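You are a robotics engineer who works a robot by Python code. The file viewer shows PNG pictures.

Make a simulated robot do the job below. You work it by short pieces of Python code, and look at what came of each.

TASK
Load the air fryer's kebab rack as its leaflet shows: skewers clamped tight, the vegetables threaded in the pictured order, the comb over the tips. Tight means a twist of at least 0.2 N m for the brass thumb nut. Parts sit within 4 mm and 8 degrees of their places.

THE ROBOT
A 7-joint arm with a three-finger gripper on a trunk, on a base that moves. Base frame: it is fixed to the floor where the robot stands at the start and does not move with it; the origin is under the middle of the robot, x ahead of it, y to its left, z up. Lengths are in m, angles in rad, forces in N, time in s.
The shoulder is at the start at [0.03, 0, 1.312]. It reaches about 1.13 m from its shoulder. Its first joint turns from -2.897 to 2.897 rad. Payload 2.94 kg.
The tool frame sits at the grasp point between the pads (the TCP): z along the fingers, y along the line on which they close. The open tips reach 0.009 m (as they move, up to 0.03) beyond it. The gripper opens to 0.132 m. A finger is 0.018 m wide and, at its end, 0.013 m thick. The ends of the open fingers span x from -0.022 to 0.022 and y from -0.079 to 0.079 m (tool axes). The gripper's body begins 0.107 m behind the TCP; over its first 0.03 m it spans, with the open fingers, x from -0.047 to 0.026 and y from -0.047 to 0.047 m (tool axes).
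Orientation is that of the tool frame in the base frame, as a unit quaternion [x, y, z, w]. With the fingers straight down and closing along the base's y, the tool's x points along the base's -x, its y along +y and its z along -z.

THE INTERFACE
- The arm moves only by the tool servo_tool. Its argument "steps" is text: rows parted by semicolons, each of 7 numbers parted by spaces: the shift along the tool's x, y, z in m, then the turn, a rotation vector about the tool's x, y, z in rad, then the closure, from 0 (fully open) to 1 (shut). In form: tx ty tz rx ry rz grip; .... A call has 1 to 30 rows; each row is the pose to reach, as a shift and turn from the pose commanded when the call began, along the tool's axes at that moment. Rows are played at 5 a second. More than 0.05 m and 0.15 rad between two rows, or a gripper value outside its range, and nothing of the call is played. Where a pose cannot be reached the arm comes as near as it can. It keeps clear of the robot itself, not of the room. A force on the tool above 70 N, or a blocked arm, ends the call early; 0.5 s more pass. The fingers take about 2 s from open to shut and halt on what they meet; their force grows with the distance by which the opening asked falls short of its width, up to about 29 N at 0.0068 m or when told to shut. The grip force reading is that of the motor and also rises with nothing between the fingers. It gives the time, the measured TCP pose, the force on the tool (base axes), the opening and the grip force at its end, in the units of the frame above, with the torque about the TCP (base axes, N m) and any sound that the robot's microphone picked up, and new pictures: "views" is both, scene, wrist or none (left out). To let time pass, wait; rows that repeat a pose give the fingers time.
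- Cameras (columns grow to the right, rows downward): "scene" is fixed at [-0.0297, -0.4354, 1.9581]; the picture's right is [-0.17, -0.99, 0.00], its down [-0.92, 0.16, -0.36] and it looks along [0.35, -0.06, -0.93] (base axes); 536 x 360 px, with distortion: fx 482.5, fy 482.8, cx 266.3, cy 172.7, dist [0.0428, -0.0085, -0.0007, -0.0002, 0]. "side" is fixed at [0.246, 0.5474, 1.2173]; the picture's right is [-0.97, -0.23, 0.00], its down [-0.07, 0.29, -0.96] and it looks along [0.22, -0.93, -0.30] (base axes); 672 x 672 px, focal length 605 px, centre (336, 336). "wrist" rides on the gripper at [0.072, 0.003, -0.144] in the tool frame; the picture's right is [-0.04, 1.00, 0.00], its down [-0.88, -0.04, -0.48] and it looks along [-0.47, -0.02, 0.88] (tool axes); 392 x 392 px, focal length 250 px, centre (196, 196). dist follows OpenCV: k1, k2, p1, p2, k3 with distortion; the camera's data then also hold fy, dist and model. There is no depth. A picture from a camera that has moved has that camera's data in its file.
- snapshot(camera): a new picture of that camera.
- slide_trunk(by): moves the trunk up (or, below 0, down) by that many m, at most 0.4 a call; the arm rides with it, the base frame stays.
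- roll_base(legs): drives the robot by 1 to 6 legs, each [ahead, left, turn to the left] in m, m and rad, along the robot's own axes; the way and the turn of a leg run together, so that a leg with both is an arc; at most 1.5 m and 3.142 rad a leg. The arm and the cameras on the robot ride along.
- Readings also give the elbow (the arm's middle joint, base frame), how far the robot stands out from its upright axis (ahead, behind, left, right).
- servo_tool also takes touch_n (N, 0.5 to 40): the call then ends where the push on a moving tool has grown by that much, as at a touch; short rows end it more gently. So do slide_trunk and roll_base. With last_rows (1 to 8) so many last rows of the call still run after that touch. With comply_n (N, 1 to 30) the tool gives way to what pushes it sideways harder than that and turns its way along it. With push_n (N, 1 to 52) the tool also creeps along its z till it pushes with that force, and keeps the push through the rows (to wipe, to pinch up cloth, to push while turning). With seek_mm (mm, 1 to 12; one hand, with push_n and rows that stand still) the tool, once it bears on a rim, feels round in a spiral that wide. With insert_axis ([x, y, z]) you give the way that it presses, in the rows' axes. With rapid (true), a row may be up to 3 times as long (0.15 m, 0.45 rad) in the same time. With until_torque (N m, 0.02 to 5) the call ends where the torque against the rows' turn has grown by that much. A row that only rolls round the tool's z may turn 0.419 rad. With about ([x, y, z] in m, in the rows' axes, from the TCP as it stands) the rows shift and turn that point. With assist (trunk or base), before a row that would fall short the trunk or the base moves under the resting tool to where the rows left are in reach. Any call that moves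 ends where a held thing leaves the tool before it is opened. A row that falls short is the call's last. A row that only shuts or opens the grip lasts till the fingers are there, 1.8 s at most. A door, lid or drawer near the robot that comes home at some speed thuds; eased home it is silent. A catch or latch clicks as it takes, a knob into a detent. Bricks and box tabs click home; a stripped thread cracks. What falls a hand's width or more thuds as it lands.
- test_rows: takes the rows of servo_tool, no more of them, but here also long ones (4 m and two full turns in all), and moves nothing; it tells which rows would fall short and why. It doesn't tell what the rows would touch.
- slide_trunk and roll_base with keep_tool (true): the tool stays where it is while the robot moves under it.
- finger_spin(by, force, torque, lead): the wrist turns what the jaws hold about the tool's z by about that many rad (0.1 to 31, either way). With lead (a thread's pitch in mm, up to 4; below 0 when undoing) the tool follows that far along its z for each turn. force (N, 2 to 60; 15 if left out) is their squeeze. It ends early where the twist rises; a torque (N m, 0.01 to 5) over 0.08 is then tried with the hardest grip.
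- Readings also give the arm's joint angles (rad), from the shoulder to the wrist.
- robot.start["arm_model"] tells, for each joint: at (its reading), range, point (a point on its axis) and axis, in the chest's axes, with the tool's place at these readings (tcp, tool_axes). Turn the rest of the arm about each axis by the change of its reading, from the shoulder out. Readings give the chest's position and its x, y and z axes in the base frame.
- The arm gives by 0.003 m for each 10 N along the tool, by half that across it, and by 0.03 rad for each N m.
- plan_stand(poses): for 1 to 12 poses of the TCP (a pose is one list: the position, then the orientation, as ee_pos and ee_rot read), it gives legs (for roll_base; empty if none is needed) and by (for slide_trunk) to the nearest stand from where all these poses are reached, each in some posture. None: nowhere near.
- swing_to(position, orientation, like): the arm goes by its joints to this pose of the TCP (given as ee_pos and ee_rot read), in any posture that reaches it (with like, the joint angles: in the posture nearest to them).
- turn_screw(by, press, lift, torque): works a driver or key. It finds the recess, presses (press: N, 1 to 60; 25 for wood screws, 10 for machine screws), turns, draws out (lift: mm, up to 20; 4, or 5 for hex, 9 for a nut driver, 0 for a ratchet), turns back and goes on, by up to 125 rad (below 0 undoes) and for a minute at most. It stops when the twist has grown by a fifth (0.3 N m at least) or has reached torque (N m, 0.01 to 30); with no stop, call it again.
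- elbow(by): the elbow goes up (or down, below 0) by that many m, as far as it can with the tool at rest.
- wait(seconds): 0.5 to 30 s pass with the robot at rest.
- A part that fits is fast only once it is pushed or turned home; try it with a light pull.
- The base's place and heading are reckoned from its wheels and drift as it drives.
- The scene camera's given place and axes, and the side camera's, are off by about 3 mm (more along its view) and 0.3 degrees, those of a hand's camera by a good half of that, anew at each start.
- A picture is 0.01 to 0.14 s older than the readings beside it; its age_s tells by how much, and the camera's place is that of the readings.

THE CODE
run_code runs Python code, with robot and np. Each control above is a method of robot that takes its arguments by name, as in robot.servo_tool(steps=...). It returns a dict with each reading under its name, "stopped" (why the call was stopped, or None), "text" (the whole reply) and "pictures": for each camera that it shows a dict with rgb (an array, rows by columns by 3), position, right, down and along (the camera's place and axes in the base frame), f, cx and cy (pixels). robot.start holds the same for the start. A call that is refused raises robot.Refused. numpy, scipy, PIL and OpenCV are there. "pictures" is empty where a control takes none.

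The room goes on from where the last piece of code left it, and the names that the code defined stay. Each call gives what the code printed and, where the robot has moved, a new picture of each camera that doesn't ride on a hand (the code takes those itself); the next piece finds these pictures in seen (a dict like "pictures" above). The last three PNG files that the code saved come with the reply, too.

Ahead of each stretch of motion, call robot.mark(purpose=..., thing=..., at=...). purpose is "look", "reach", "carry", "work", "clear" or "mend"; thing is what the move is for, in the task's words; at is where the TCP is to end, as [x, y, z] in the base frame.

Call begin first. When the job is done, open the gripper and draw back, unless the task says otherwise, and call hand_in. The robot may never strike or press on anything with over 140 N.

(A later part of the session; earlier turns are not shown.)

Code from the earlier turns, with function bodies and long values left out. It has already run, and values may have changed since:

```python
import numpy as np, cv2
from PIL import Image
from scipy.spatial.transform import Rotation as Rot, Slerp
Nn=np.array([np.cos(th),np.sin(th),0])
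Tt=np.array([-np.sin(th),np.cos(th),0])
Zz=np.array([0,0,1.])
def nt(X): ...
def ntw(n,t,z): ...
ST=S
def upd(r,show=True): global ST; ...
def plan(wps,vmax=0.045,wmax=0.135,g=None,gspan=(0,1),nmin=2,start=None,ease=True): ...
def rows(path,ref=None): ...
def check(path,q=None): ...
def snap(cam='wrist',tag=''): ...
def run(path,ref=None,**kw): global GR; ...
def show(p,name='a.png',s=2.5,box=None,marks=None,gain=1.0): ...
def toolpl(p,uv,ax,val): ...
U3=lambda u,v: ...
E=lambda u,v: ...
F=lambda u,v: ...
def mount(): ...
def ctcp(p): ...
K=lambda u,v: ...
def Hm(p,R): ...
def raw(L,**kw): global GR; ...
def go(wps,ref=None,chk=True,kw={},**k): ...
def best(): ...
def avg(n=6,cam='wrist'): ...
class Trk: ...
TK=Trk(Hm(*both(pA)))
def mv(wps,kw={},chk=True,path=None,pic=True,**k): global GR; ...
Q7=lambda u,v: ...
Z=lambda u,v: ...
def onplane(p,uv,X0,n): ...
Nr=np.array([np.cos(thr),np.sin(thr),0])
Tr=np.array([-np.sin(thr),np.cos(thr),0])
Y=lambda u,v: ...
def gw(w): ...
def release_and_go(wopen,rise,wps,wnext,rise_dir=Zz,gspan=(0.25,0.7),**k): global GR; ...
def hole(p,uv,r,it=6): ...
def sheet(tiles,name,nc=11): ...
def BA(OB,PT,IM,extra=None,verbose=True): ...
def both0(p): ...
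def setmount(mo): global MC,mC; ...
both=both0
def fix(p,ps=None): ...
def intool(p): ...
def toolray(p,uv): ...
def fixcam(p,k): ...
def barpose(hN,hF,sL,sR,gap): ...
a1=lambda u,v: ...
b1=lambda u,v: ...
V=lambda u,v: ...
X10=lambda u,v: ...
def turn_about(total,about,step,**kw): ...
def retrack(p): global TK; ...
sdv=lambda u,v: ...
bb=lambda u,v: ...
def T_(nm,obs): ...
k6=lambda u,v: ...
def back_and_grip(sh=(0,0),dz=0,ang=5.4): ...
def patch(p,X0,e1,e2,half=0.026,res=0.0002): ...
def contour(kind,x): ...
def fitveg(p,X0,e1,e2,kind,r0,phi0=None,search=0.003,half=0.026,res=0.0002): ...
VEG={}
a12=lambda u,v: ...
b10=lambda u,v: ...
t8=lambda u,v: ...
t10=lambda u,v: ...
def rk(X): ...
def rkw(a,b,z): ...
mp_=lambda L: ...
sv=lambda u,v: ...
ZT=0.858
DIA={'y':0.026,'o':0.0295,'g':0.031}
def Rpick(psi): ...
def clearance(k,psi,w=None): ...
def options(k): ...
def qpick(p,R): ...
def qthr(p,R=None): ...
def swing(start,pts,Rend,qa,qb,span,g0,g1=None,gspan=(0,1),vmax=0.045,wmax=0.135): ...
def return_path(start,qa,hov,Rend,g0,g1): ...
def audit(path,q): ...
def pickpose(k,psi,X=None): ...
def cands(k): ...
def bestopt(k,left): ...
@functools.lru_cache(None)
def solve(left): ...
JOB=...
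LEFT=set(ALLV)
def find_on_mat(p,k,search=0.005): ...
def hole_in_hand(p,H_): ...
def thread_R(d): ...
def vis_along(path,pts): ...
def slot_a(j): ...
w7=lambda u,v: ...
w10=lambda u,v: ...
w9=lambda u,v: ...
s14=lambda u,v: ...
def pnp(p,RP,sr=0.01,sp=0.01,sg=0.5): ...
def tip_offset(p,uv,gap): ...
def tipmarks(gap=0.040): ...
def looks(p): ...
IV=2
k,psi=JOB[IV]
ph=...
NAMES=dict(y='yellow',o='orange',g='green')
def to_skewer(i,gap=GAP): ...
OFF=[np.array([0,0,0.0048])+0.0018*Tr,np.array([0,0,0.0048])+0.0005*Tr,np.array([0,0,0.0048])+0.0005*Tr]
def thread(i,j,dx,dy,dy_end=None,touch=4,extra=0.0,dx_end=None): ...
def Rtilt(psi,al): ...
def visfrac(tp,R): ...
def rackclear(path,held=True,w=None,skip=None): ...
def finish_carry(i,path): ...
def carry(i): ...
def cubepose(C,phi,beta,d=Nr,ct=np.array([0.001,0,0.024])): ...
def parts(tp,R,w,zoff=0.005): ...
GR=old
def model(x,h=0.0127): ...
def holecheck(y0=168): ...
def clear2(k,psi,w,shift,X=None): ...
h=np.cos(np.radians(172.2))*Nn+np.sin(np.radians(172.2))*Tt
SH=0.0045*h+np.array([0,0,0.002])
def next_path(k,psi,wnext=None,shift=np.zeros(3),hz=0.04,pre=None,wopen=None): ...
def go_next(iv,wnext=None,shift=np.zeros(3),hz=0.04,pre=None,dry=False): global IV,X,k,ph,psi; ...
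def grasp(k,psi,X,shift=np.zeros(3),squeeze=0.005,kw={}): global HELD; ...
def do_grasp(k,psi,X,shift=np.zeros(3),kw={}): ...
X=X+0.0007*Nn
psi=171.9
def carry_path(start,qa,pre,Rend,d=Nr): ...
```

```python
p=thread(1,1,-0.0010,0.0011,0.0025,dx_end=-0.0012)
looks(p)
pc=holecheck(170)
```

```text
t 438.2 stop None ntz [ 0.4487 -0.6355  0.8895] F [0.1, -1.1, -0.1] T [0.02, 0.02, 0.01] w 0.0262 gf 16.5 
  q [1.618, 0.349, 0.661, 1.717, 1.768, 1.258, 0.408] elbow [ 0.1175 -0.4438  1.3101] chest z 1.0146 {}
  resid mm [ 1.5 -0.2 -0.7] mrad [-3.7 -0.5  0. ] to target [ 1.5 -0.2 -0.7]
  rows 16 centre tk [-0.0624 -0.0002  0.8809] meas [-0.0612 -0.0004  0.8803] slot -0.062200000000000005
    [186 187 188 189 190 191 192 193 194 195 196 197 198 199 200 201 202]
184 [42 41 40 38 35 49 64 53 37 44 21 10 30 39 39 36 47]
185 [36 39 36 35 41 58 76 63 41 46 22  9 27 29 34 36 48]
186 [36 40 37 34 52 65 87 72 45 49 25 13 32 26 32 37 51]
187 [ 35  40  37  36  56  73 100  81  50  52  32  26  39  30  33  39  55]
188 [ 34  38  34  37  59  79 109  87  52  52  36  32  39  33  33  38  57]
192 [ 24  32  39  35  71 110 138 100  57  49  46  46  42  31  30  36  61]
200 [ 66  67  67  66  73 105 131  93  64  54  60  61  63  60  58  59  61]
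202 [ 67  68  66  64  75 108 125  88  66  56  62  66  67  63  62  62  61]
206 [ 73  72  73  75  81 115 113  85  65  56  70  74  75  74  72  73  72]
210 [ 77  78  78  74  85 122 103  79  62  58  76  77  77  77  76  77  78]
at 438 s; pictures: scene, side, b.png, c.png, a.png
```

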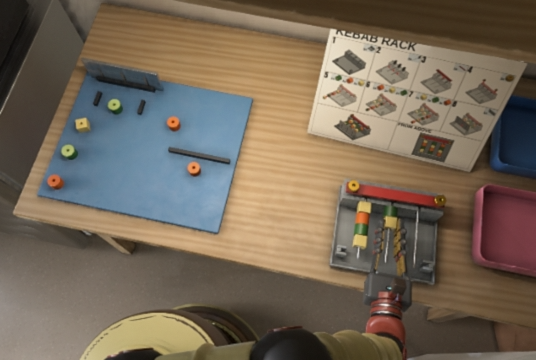

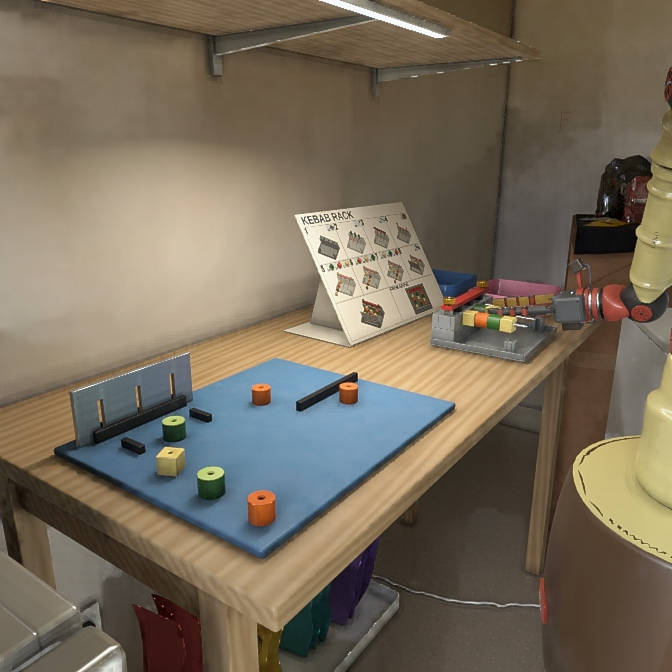

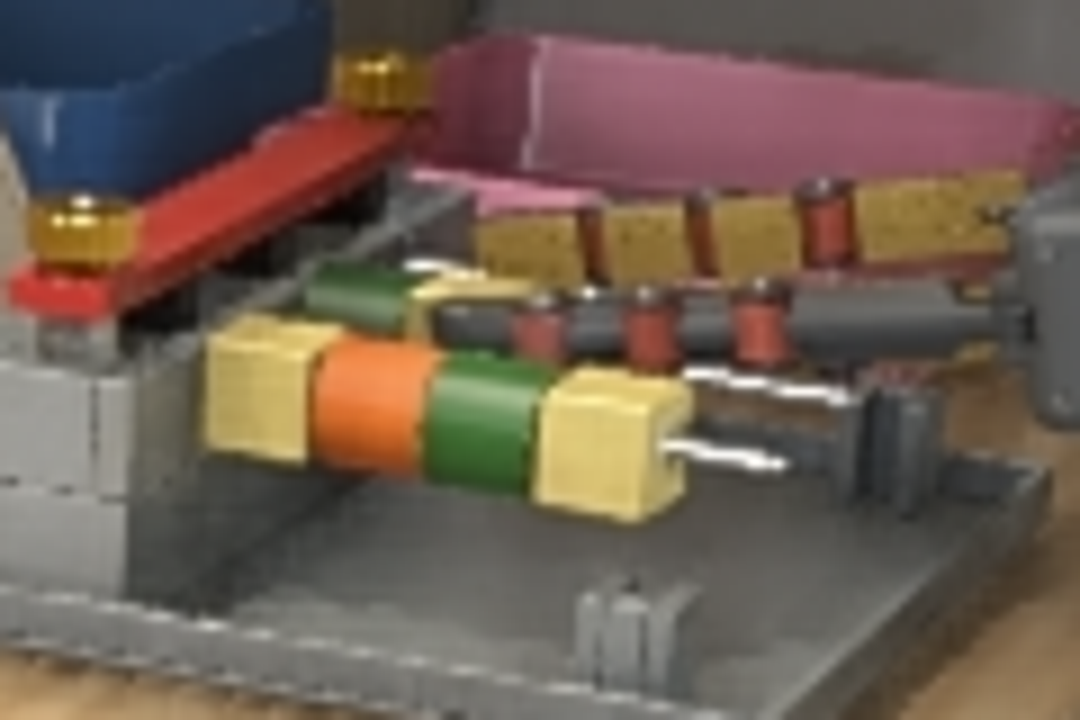

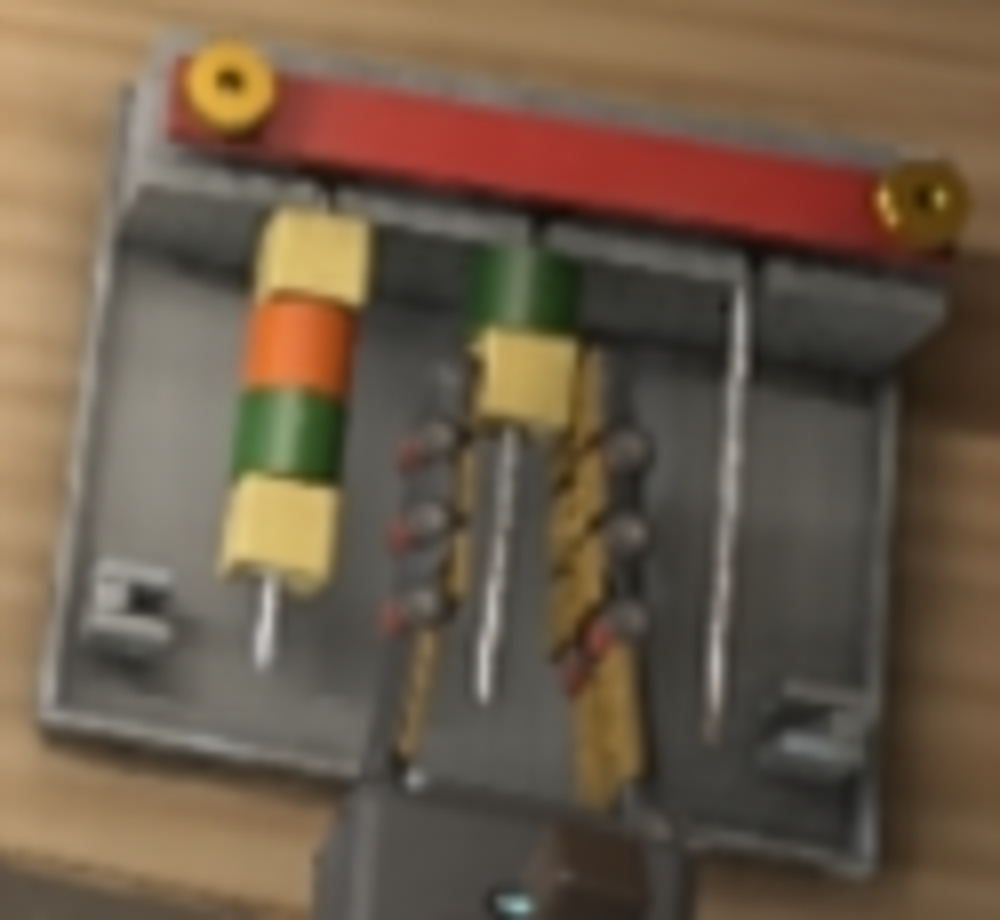

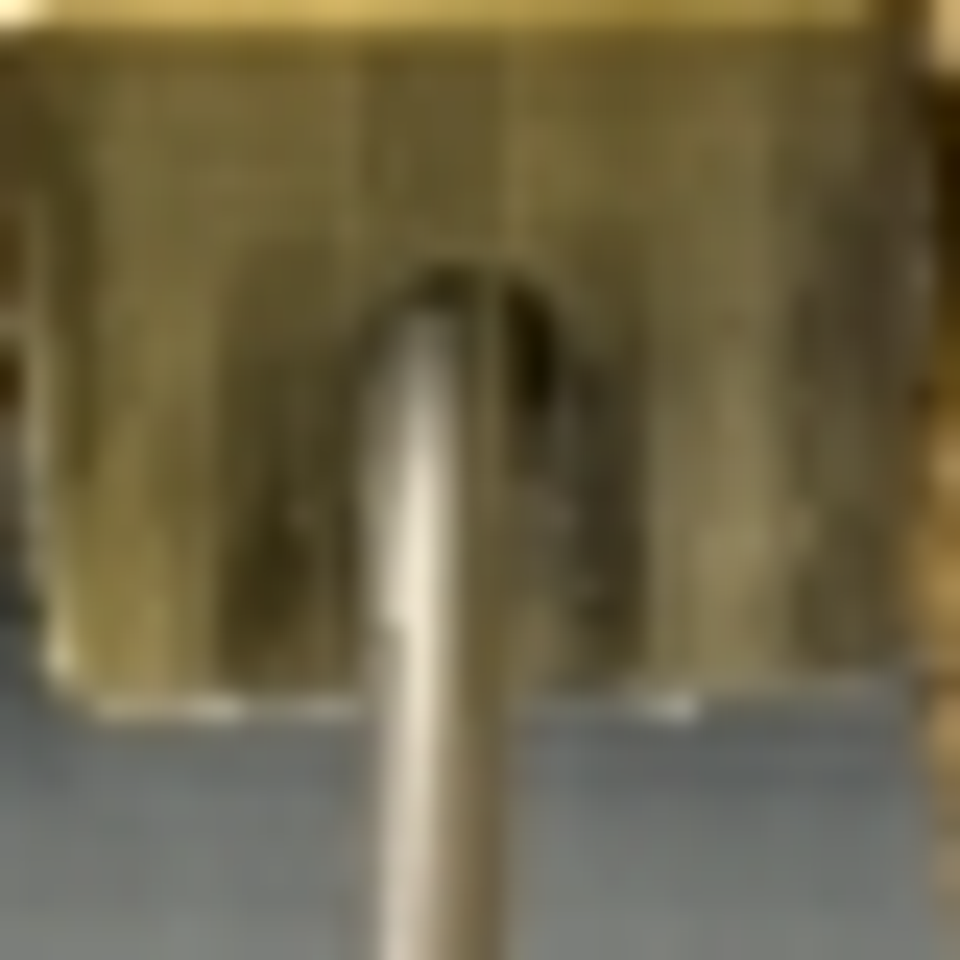

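```python
tp,R=TK.get()
p=mv(None,path=[(tp+0.0007*Tr,R,GR)],chk=False)
pc=holecheck(170)
```

```text
t 438.5 stop None ntz [ 0.4485 -0.6354  0.8897] F [-0.4, -0.5, -0.4] T [0.0, 0.0, 0.0] w 0.0262 gf 17.0 
  q [1.618, 0.349, 0.661, 1.717, 1.768, 1.258, 0.408] elbow [ 0.1203 -0.4436  1.312 ] chest z 1.0146 {}
  resid mm [ 1.  -0.8 -0.5] mrad [-3.7 -0.5 -0.2] to target [ 1.  -0.8 -0.5]
    [186 187 188 189 190 191 192 193 194 195 196 197 198 199 200 201 202]
184 [38 39 37 34 29 50 63 54 36 42 21 10 29 38 38 37 47]
185 [34 37 35 30 31 58 74 65 40 45 22  9 27 31 34 36 47]
186 [34 38 35 31 39 63 86 74 44 48 24 12 31 29 31 37 50]
187 [34 38 35 33 44 69 98 83 49 51 30 25 38 37 33 38 55]
188 [ 33  36  33  34  51  75 108  91  52  51  35  31  39  43  33  37  56]
192 [ 23  30  37  43  75  96 135 105  57  48  47  46  42  30  30  35  60]
200 [ 64  66  66  67  75 101 148 107  60  52  60  60  62  59  57  58  60]
202 [ 66  67  65  64  76 104 142 101  60  53  62  65  66  63  60  61  61]
206 [ 72  72  72  69  75 109 128  92  59  53  69  73  74  73  71  71  72]
210 [ 76  76  77  73  82 118 118  85  62  53  72  76  76  76  75  76  77]
at 439 s; pictures: scene, side, a.png
```

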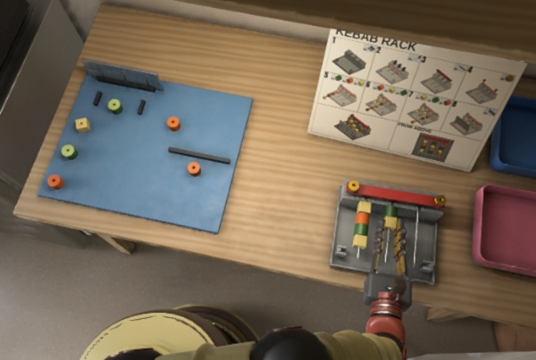

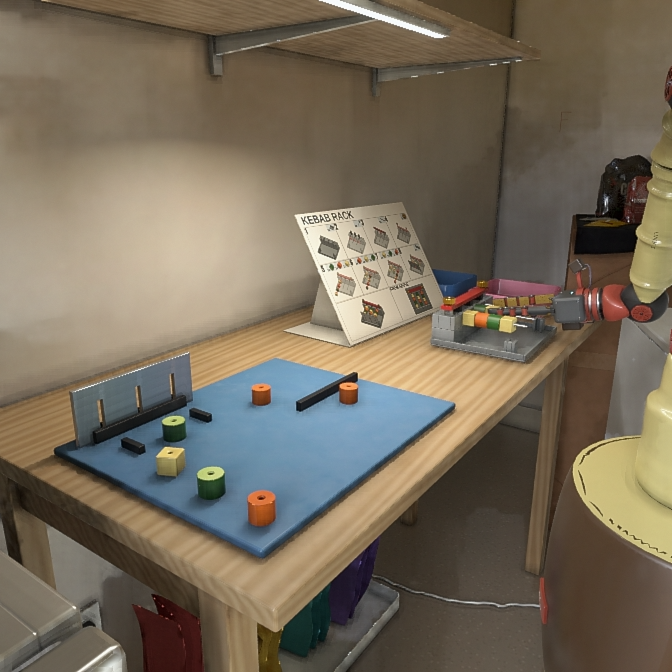

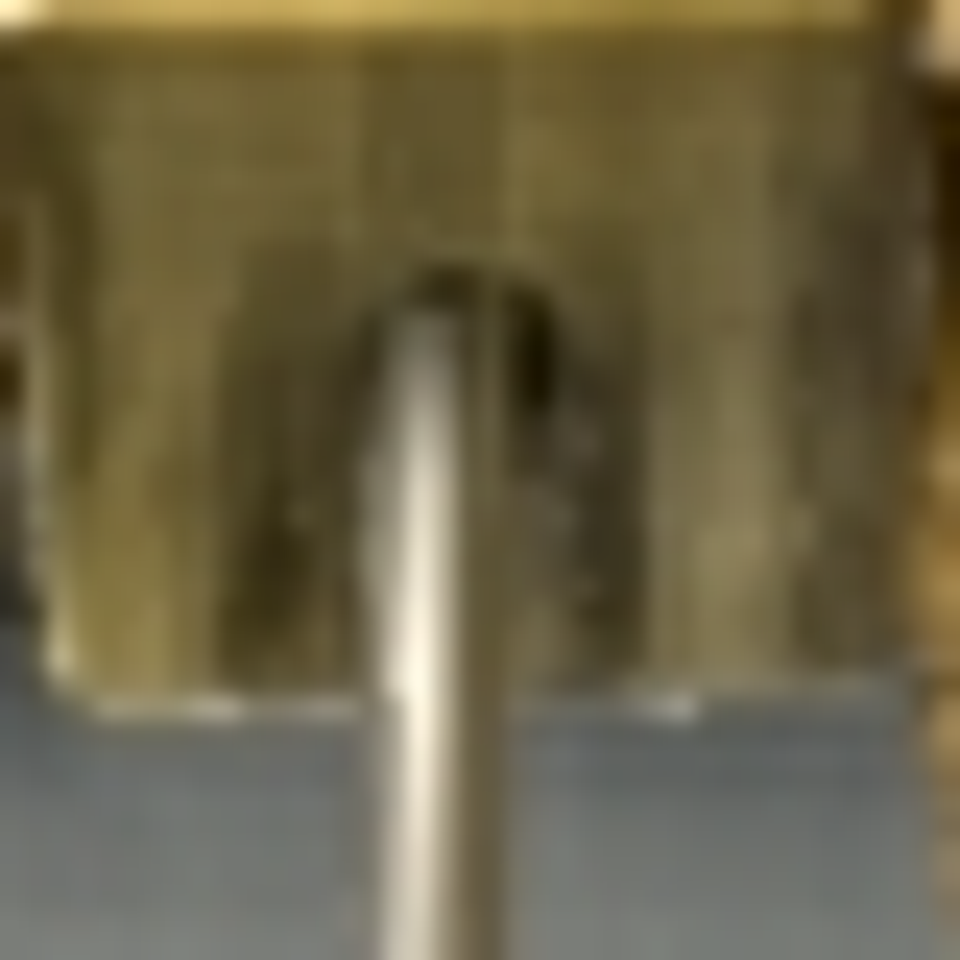

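```python
r=robot.wait(seconds=0.5);upd(r)
pc=holecheck(170)
```

```text
t 439.0 stop None ntz [ 0.4481 -0.6352  0.89  ] F [0.1, 0.4, 0.1] T [0.0, -0.02, 0.01] w 0.0262 gf 16.3 
  q [1.62, 0.347, 0.661, 1.717, 1.768, 1.258, 0.408] elbow [ 0.1203 -0.4436  1.312 ] chest z 1.0146 {'mean force': [-0.23, 0.35, -0.39]}
    [186 187 188 189 190 191 192 193 194 195 196 197 198 199 200 201 202]
184 [38 39 38 35 27 44 43 36 31 37 38 15 29 39 42 39 39]
185 [34 36 35 30 24 49 54 48 38 43 41 14 27 33 37 37 38]
186 [34 35 34 28 23 56 63 56 43 47 43 18 31 31 35 37 40]
187 [33 34 34 31 25 63 73 64 49 51 48 29 38 37 36 39 43]
188 [33 29 33 32 28 68 81 70 54 53 51 34 40 45 35 36 43]
192 [ 23  29  30  38  45  84 111  86  63  53  59  47  48  32  30  33  42]
200 [ 65  67  68  64  67  98 154 134  71  56  59  57  59  58  56  57  61]
202 [ 67  67  66  65  74 100 156 133  71  57  61  61  64  61  59  61  61]
206 [ 72  72  72  70  76 113 158 130  69  57  63  68  71  70  69  69  71]
210 [ 77  77  78  76  71 121 163 127  66  57  66  72  73  74  74  74  77]
at 439 s; pictures: scene, side, a.png
```

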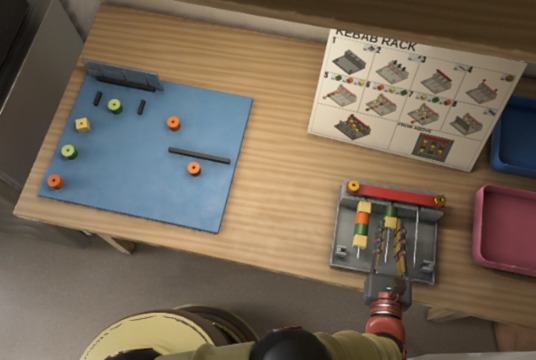

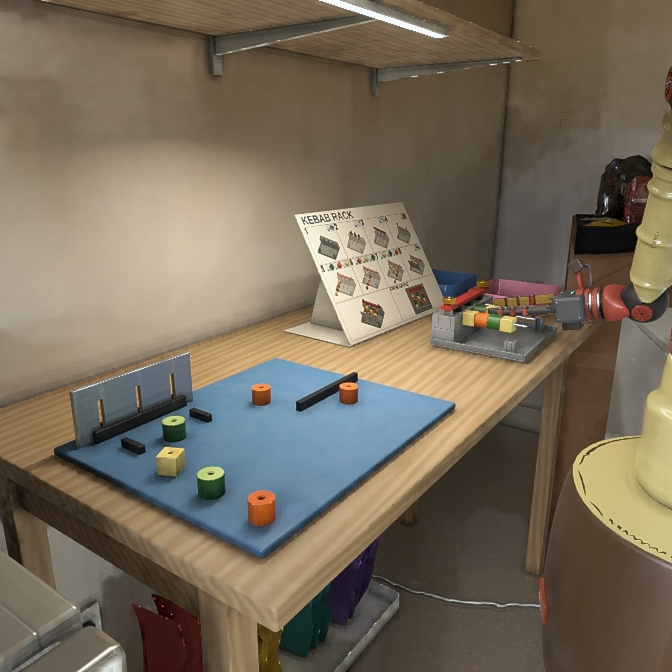

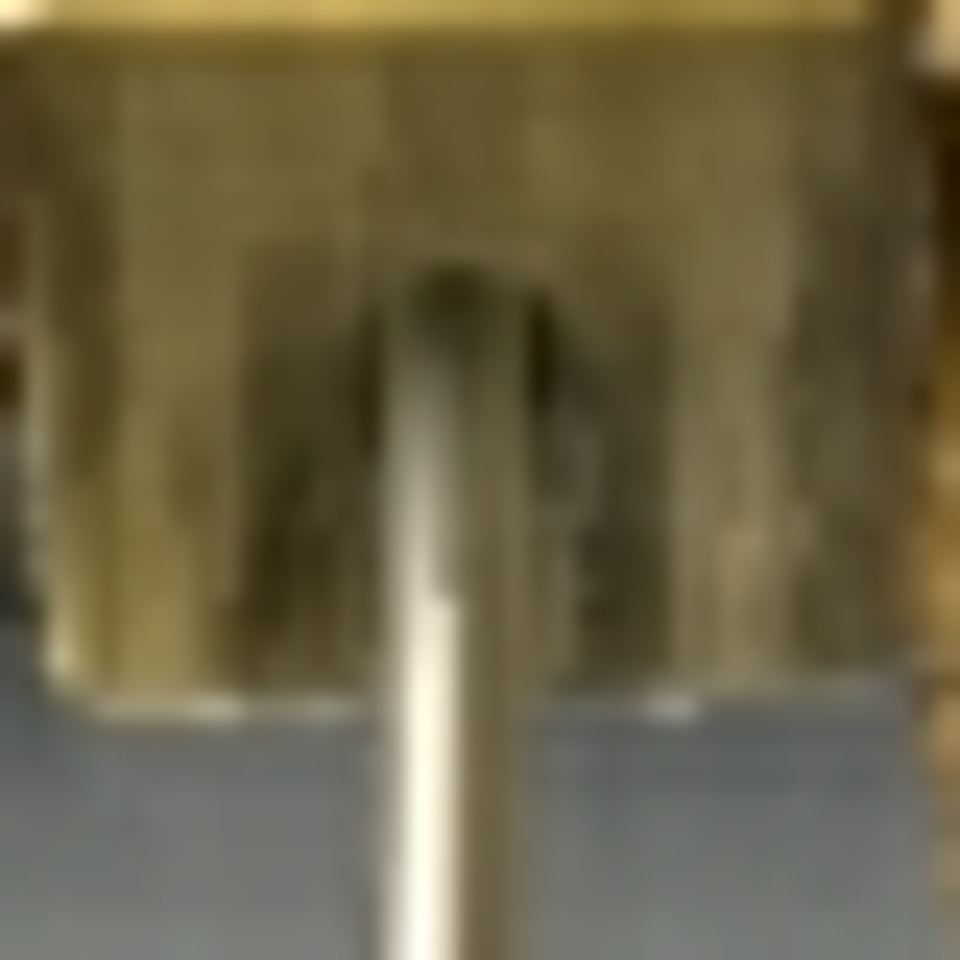

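```python
tp,R=TK.get();LOAD=[4,2,0]
robot.mark(purpose='clear',thing='yellow vegetable on the middle skewer',at=list(tp))
p=mv(None,path=[(tp,R,gw(0.038))],chk=False)
show(p,'a.png',7,box=(130,80,270,220),gain=1.3)
```

```text
t 439.8 stop None ntz [ 0.4476 -0.6353  0.8905] F [-0.2, 0.8, -0.4] T [0.0, 0.03, 0.0] w 0.0373 gf 0.1 
  q [1.62, 0.347, 0.661, 1.719, 1.766, 1.257, 0.41] elbow [ 0.1207 -0.4447  1.3098] chest z 1.0146 {'mean force': [-0.18, 0.01, -0.1]}
   ['mean force: [-0.18, 0.01, -0.1]']
  resid mm [-0.2 -0.4  0.6] mrad [-3.3  0.6  0.1] to target [-0.2 -0.4  0.6]
at 440 s; pictures: scene, side, a.png
```

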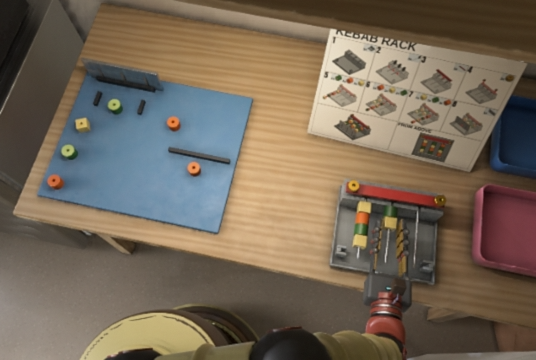

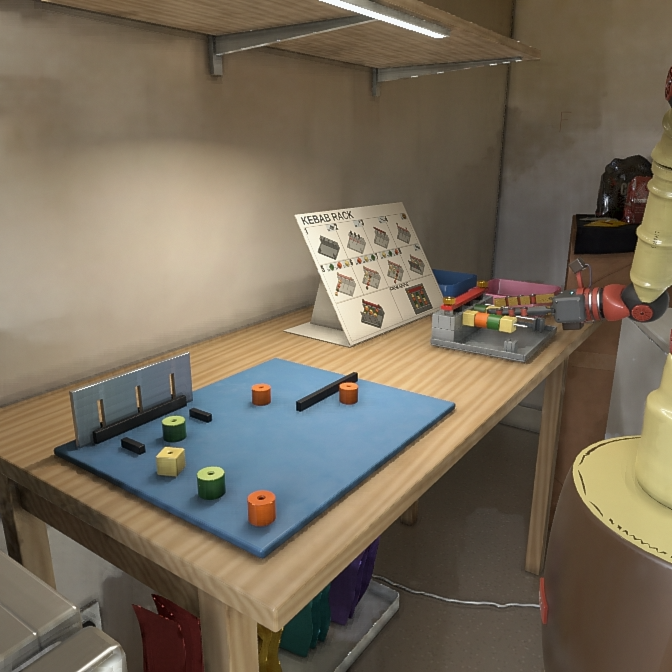

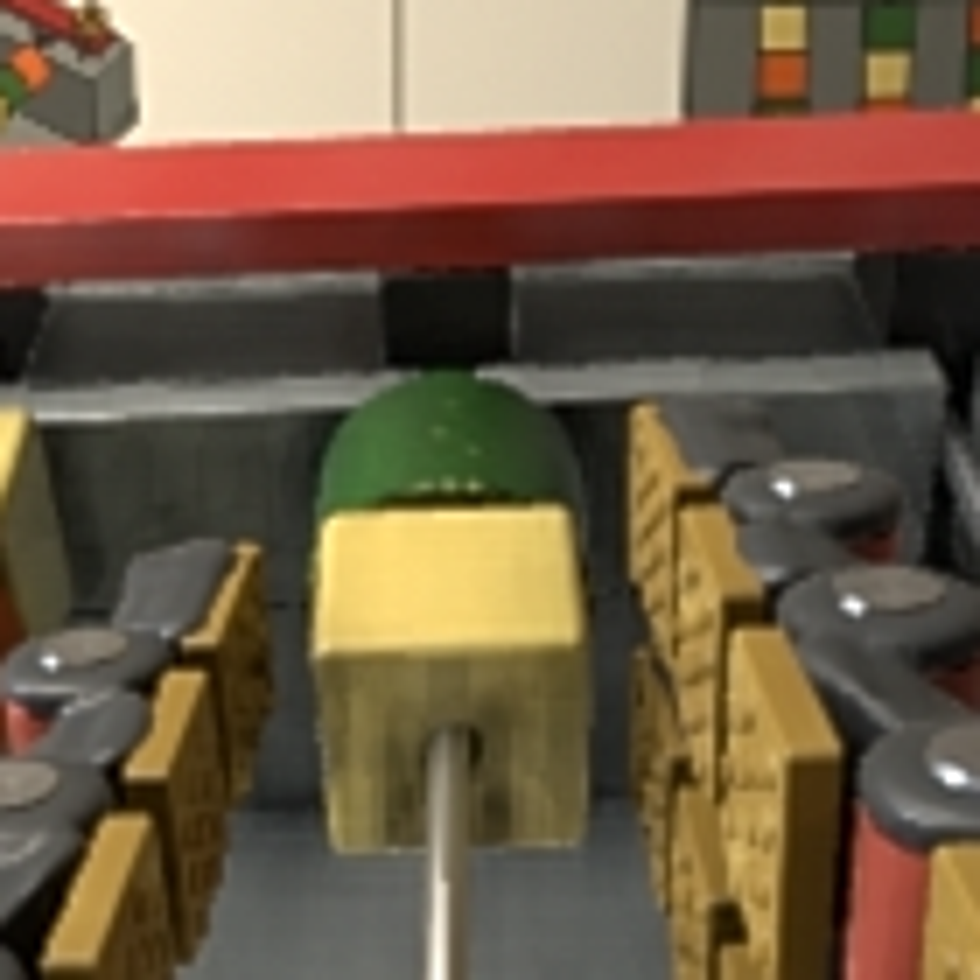

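```python
for ps in (150,160,170,180,190):print(ps,clear2('o_3',ps,0.040,np.zeros(3)))
JOB[6]=('o_3',175)
def return_path(start,qa,hov,Rend,g0,g1):
    p0=start[0];a=nt(hov);b=nt(p0)
    pts=[p0+[0,0,0.052]-0.012*Nr,ntw(0.5*a[0]+0.22,0.5*a[1]+0.5*b[1],0.99),hov+[0,0,0.035]-0.03*Tt,hov]
    for vm,wm in ((0.045,0.135),(0.048,0.146)):
        path=swing(start,pts,Rend,qa,qpick(hov,Rend),(0.9,3.3),g0,g1,(0.3,0.7),vmax=vm,wmax=wm)
        if len(path)<=29:break
    return path
p=go_next(6,wnext=0.040)
```

```text
150 {0: np.float64(0.0), 'floor': np.float64(0.0027)}
160 {0: np.float64(0.0021), 'floor': np.float64(0.0027)}
170 {0: np.float64(0.0066), 'floor': np.float64(0.0027)}
180 {0: np.float64(0.012), 'floor': np.float64(0.0027)}
190 {0: np.float64(0.0158), 'floor': np.float64(0.0027)}
rows 27 shelf 0.174 ikerr 0.0 qend [ 0.31 -0.12  0.56  1.88 -0.05  0.61  0.19] maxdq [0.07 0.04 0.04 0.05 0.14 0.07 0.07]
  wrist dist min 0.464 wrist z min 0.967 qmin [ 0.31 -0.13  0.42  1.61 -0.05  0.61  0.13] qmax [1.65 0.32 0.64 1.88 1.74 1.33 0.59]
  low z [0.883 0.915 0.922 0.928 0.934 0.939 0.944 0.948 0.949 0.951 0.951 0.952 0.952 0.951 0.95  0.949 0.946 0.944 0.94  0.935 0.929 0.923 0.917 0.91  0.902 0.882 0.869]
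rack [0.    0.019 0.023 0.028 0.035 0.044 0.042 0.039 0.037 0.046 0.067 0.088 0.09  0.09 ]
every row is in reach clear {0: np.float64(0.0092), 'floor': np.float64(0.0027)}
t 445.9 stop None ntz [ 0.519  -0.1486  0.9095] F [-0.2, 0.4, 0.8] T [0.0, 0.01, -0.02] w 0.0386 gf 0.1 
  q [0.311, -0.133, 0.564, 1.885, -0.054, 0.614, 0.188] elbow [ 0.1281 -0.1618  1.4263] chest z 1.0156 {}
  resid mm [-1.7  1.5  1.1] mrad [-0.3 -2.8 -0.3] to target [-1.7  1.5  1.1]
  found o_3 [ 0.5241 -0.1499  0.858 ] moved [-0.6  0.8  0. ] dia 0.0299 ang
at 446 s; pictures: scene, side, a.png, b.png, c.png
```

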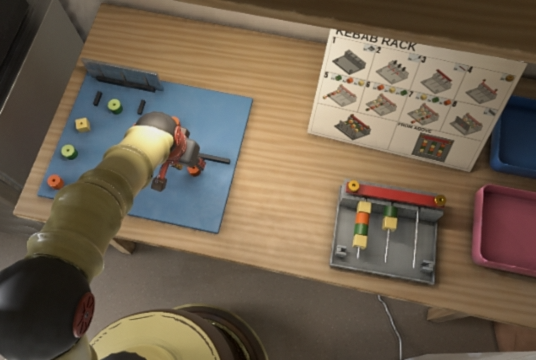

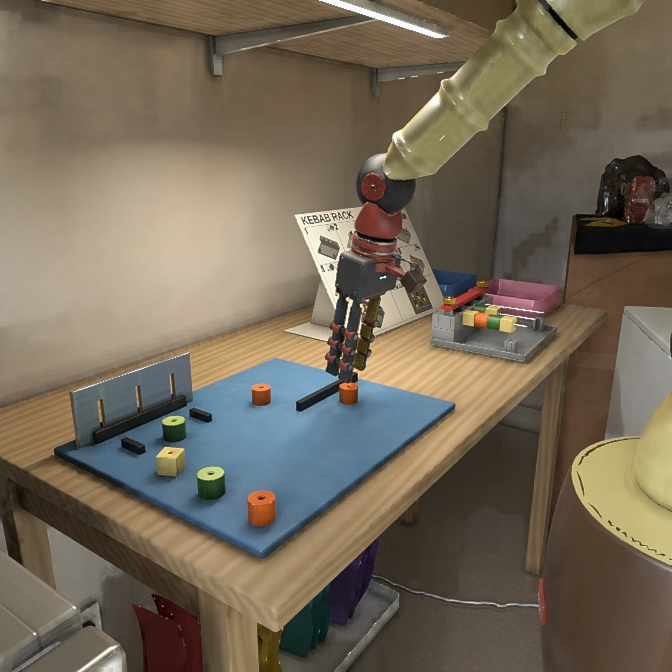

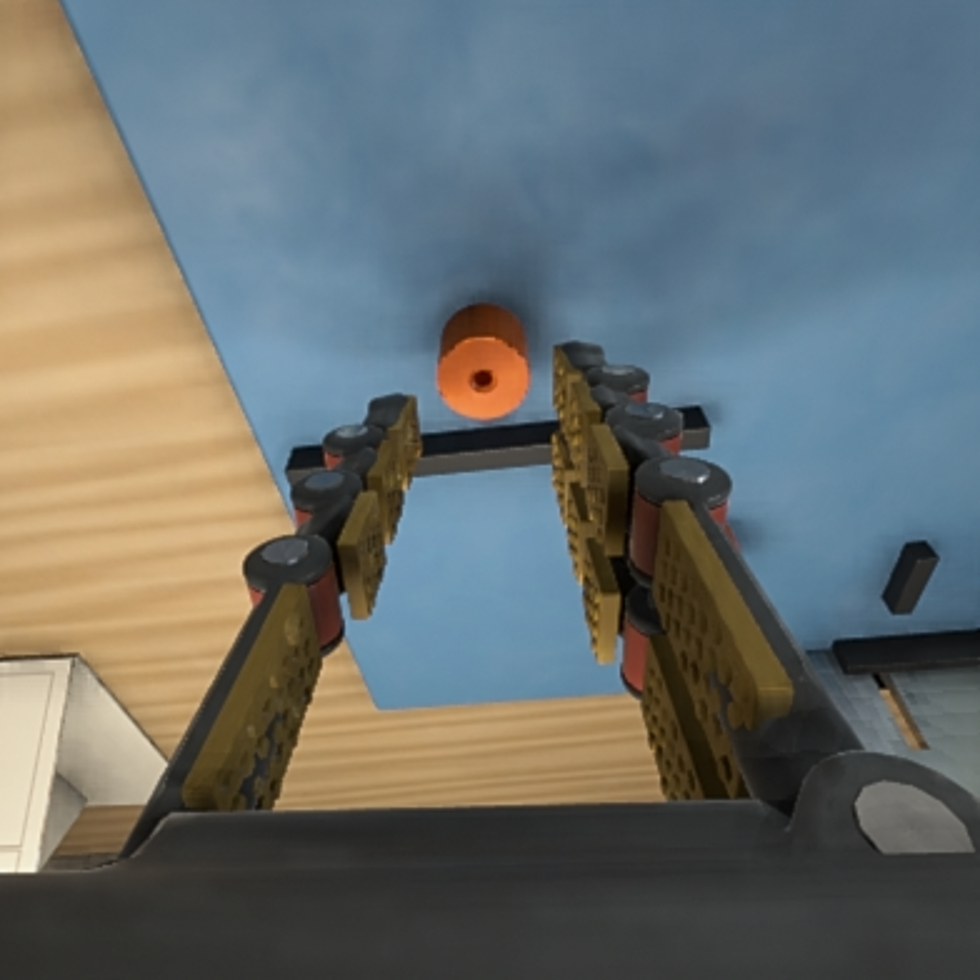

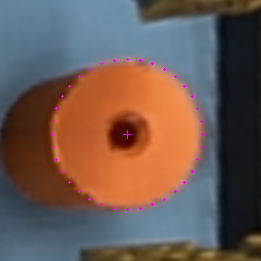

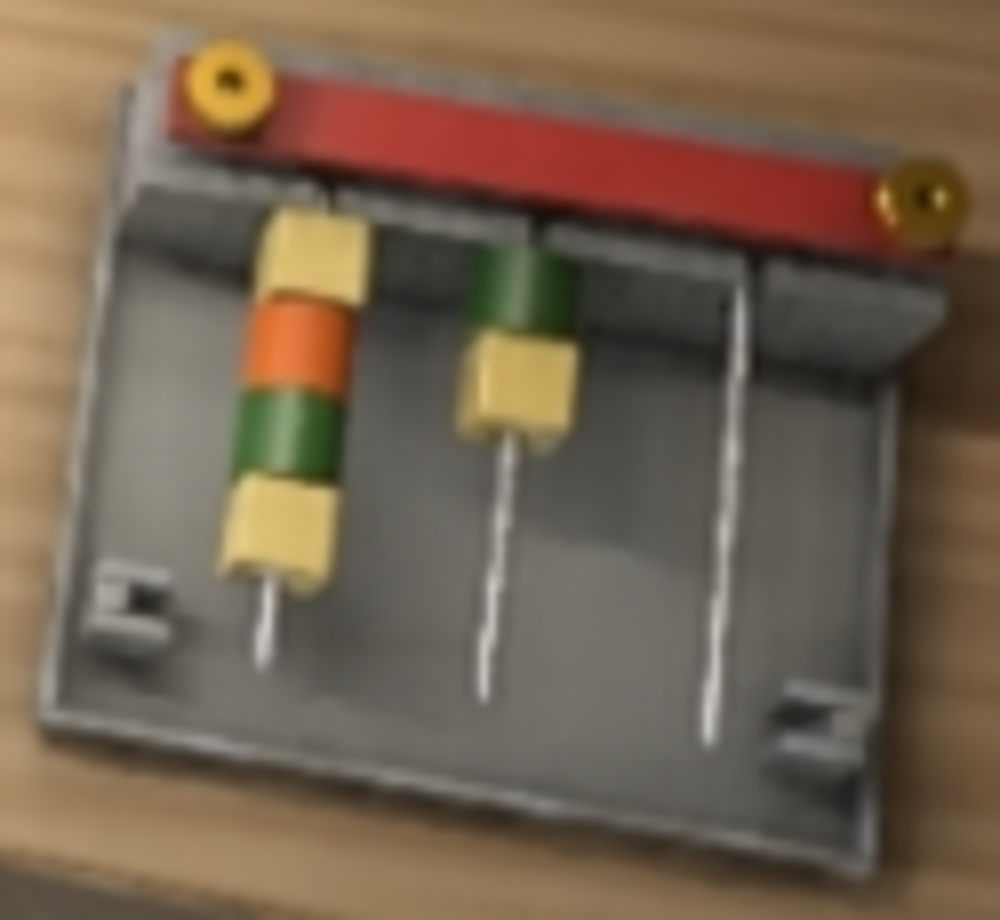

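```python
p=do_grasp(k,psi,X)
```

```text
t 448.8 stop None ntz [ 0.5203 -0.1495  0.8691] F [0.4, 0.7, 0.0] T [-0.01, 0.02, -0.03] w 0.0284 gf 14.6 
  q [0.312, -0.091, 0.611, 1.887, -0.061, 0.525, 0.192] elbow [ 0.1545 -0.1619  1.4118] chest z 1.0156 {}
  resid mm [ 0.1 -0.4  0.3] mrad [-2.6  0.1  3.6] to target [ 0.1 -0.4  0.3]
  in hand: top centre [-0.0022  0.0003  0.0115] axis [0.208  0.0013 0.9781] dia 0.0295 ph 0.016
fit [-0.0022  0.0003  0.0115] hole [-0.0021  0.0003  0.0115]
at 449 s; pictures: scene, side, b.png, a.png
```

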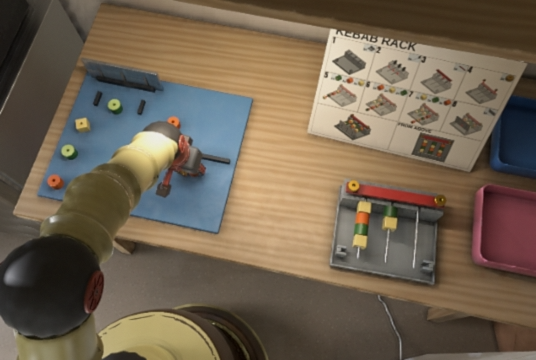

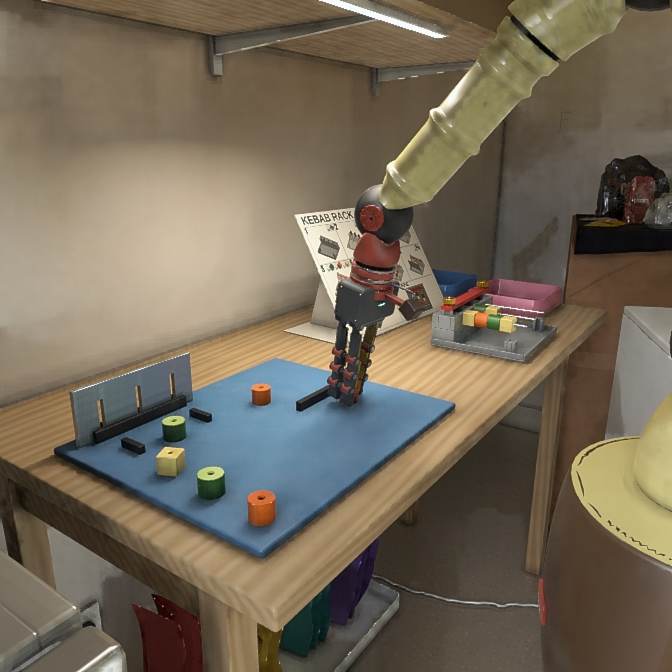

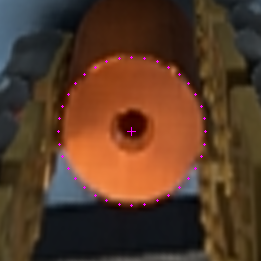

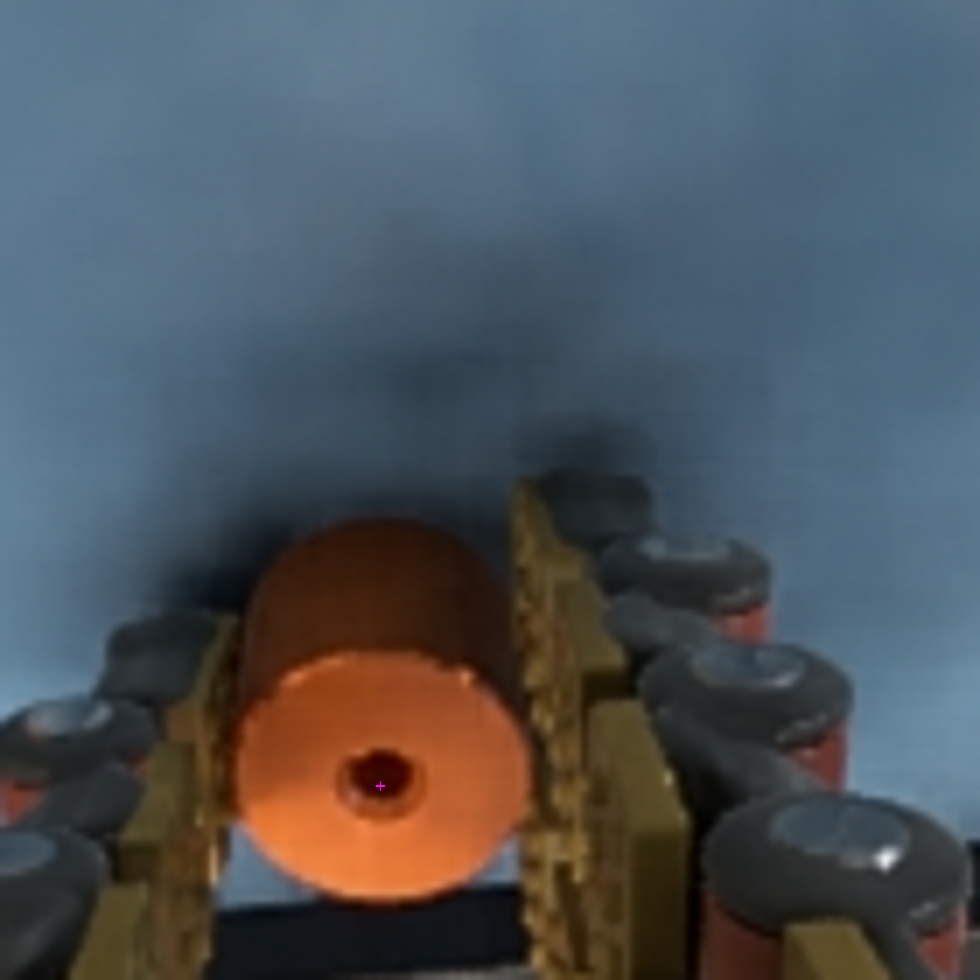

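```python
OFF[1]=np.array([0,0,0.0046])+0.002*Tr
p=carry(1)
```

```text
rows 30 shelf 0.173 ikerr 0.0 qend [1.91 0.34 0.68 1.75 1.5  1.37 0.38] maxdq [0.09 0.09 0.04 0.08 0.11 0.1  0.07]
  wrist dist min 0.444 wrist z min 0.942 qmin [ 0.32 -0.12  0.42  1.66 -0.05  0.57  0.17] qmax [1.93 0.34 0.68 1.88 1.5  1.38 0.55]
  low z [0.852 0.88  0.89  0.9   0.909 0.917 0.925 0.932 0.938 0.943 0.946 0.948 0.949 0.949 0.948 0.947 0.946 0.943 0.94  0.936 0.931 0.926 0.921 0.916 0.91  0.899 0.871 0.858 0.858 0.858]
rack [0.09  0.09  0.09  0.09  0.09  0.09  0.09  0.09  0.09  0.09  0.09  0.09  0.09  0.09  0.09  0.09  0.09  0.09  0.08  0.066 0.054 0.05  0.048 0.049 0.048 0.049 0.044 0.037 0.032 0.029]
every row is in reach
t 456.0 stop None ntz [ 0.3075 -0.635   0.8846] F [-0.2, 0.3, 0.6] T [-0.01, 0.0, 0.0] w 0.0284 gf 15.3 
  q [1.904, 0.312, 0.689, 1.77, 1.511, 1.37, 0.374] elbow [ 0.0373 -0.4495  1.3162] chest z 1.0144 {}
  resid mm [-0.7  0.3 -0.8] mrad [-1.4 -0.5 -3.5] to target [-0.7  0.3 -0.8]
tk [-0.1904  0.0021  0.8814] axis [ 1.     -0.0004  0.0002]
meas [-0.1909  0.0022  0.8808] axis [ 1.     -0.0035  0.0005]
[array([444.1, 876. ]), array([444.7, 487.9]), array([445. , 276.6]), array([445.2, 120.9])]
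at 456 s; pictures: scene, side, a.png, b.png
```

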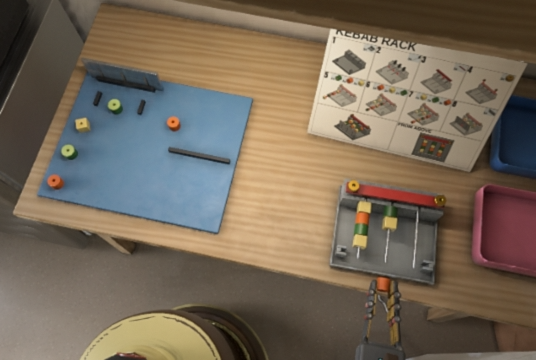

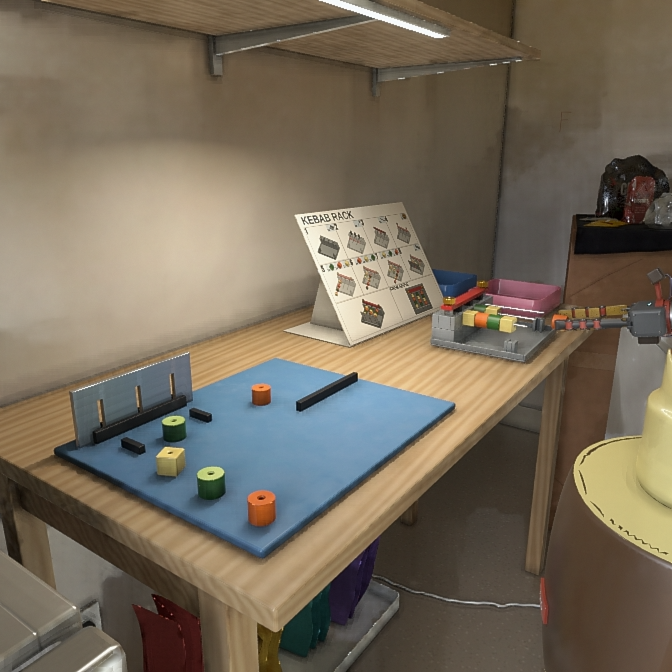

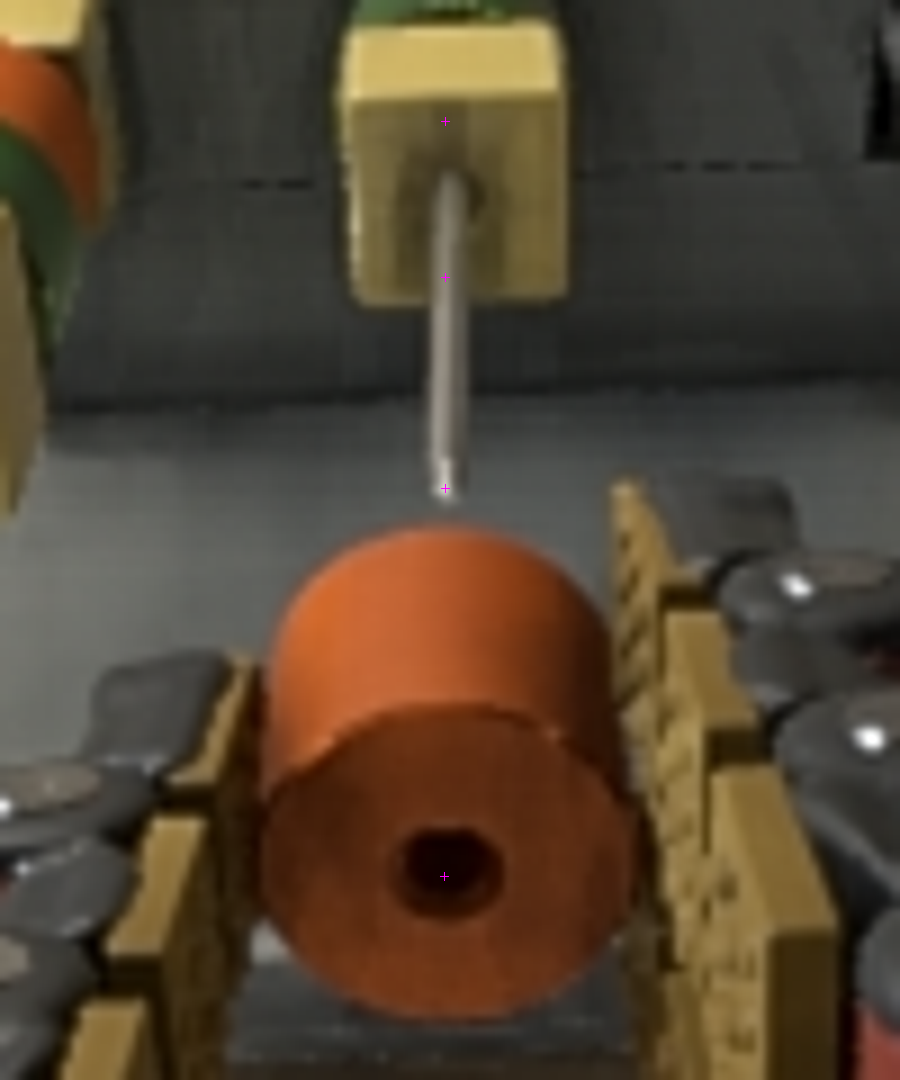

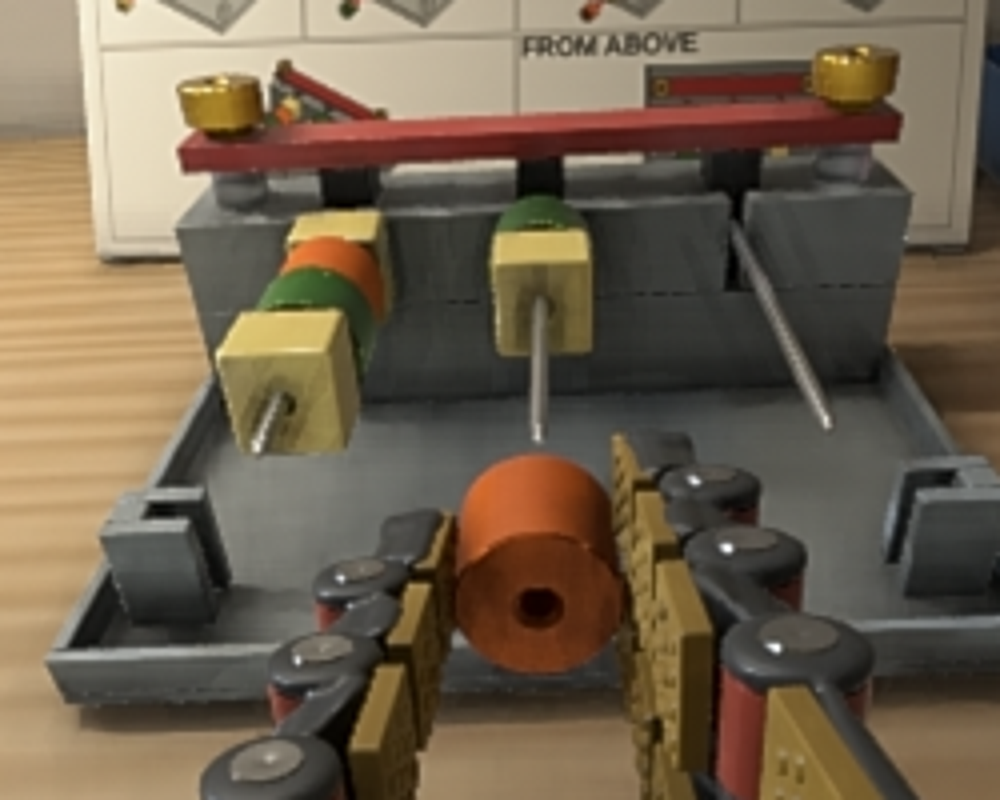

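```python
p=thread(1,2,-0.0002,0.0003,0.0026)
LOAD=[4,3,0]
looks(p)
```

```text
t 461.5 stop None ntz [ 0.4226 -0.6346  0.8852] F [-0.7, 0.4, -0.7] T [0.0, 0.01, 0.01] w 0.0284 gf 15.7 
  q [1.667, 0.337, 0.682, 1.724, 1.726, 1.281, 0.396] elbow [ 0.1042 -0.4444  1.3091] chest z 1.015 {}
  resid mm [ 0.9  1.1 -1. ] mrad [-1.1  1.1 -3.8] to target [ 0.9  1.1 -1. ]
  rows 14 centre tk [-0.0896 -0.0004  0.8811] meas [-0.0888  0.0005  0.8802] slot -0.0892
at 462 s; pictures: scene, side, a.png, b.png, c.png
```

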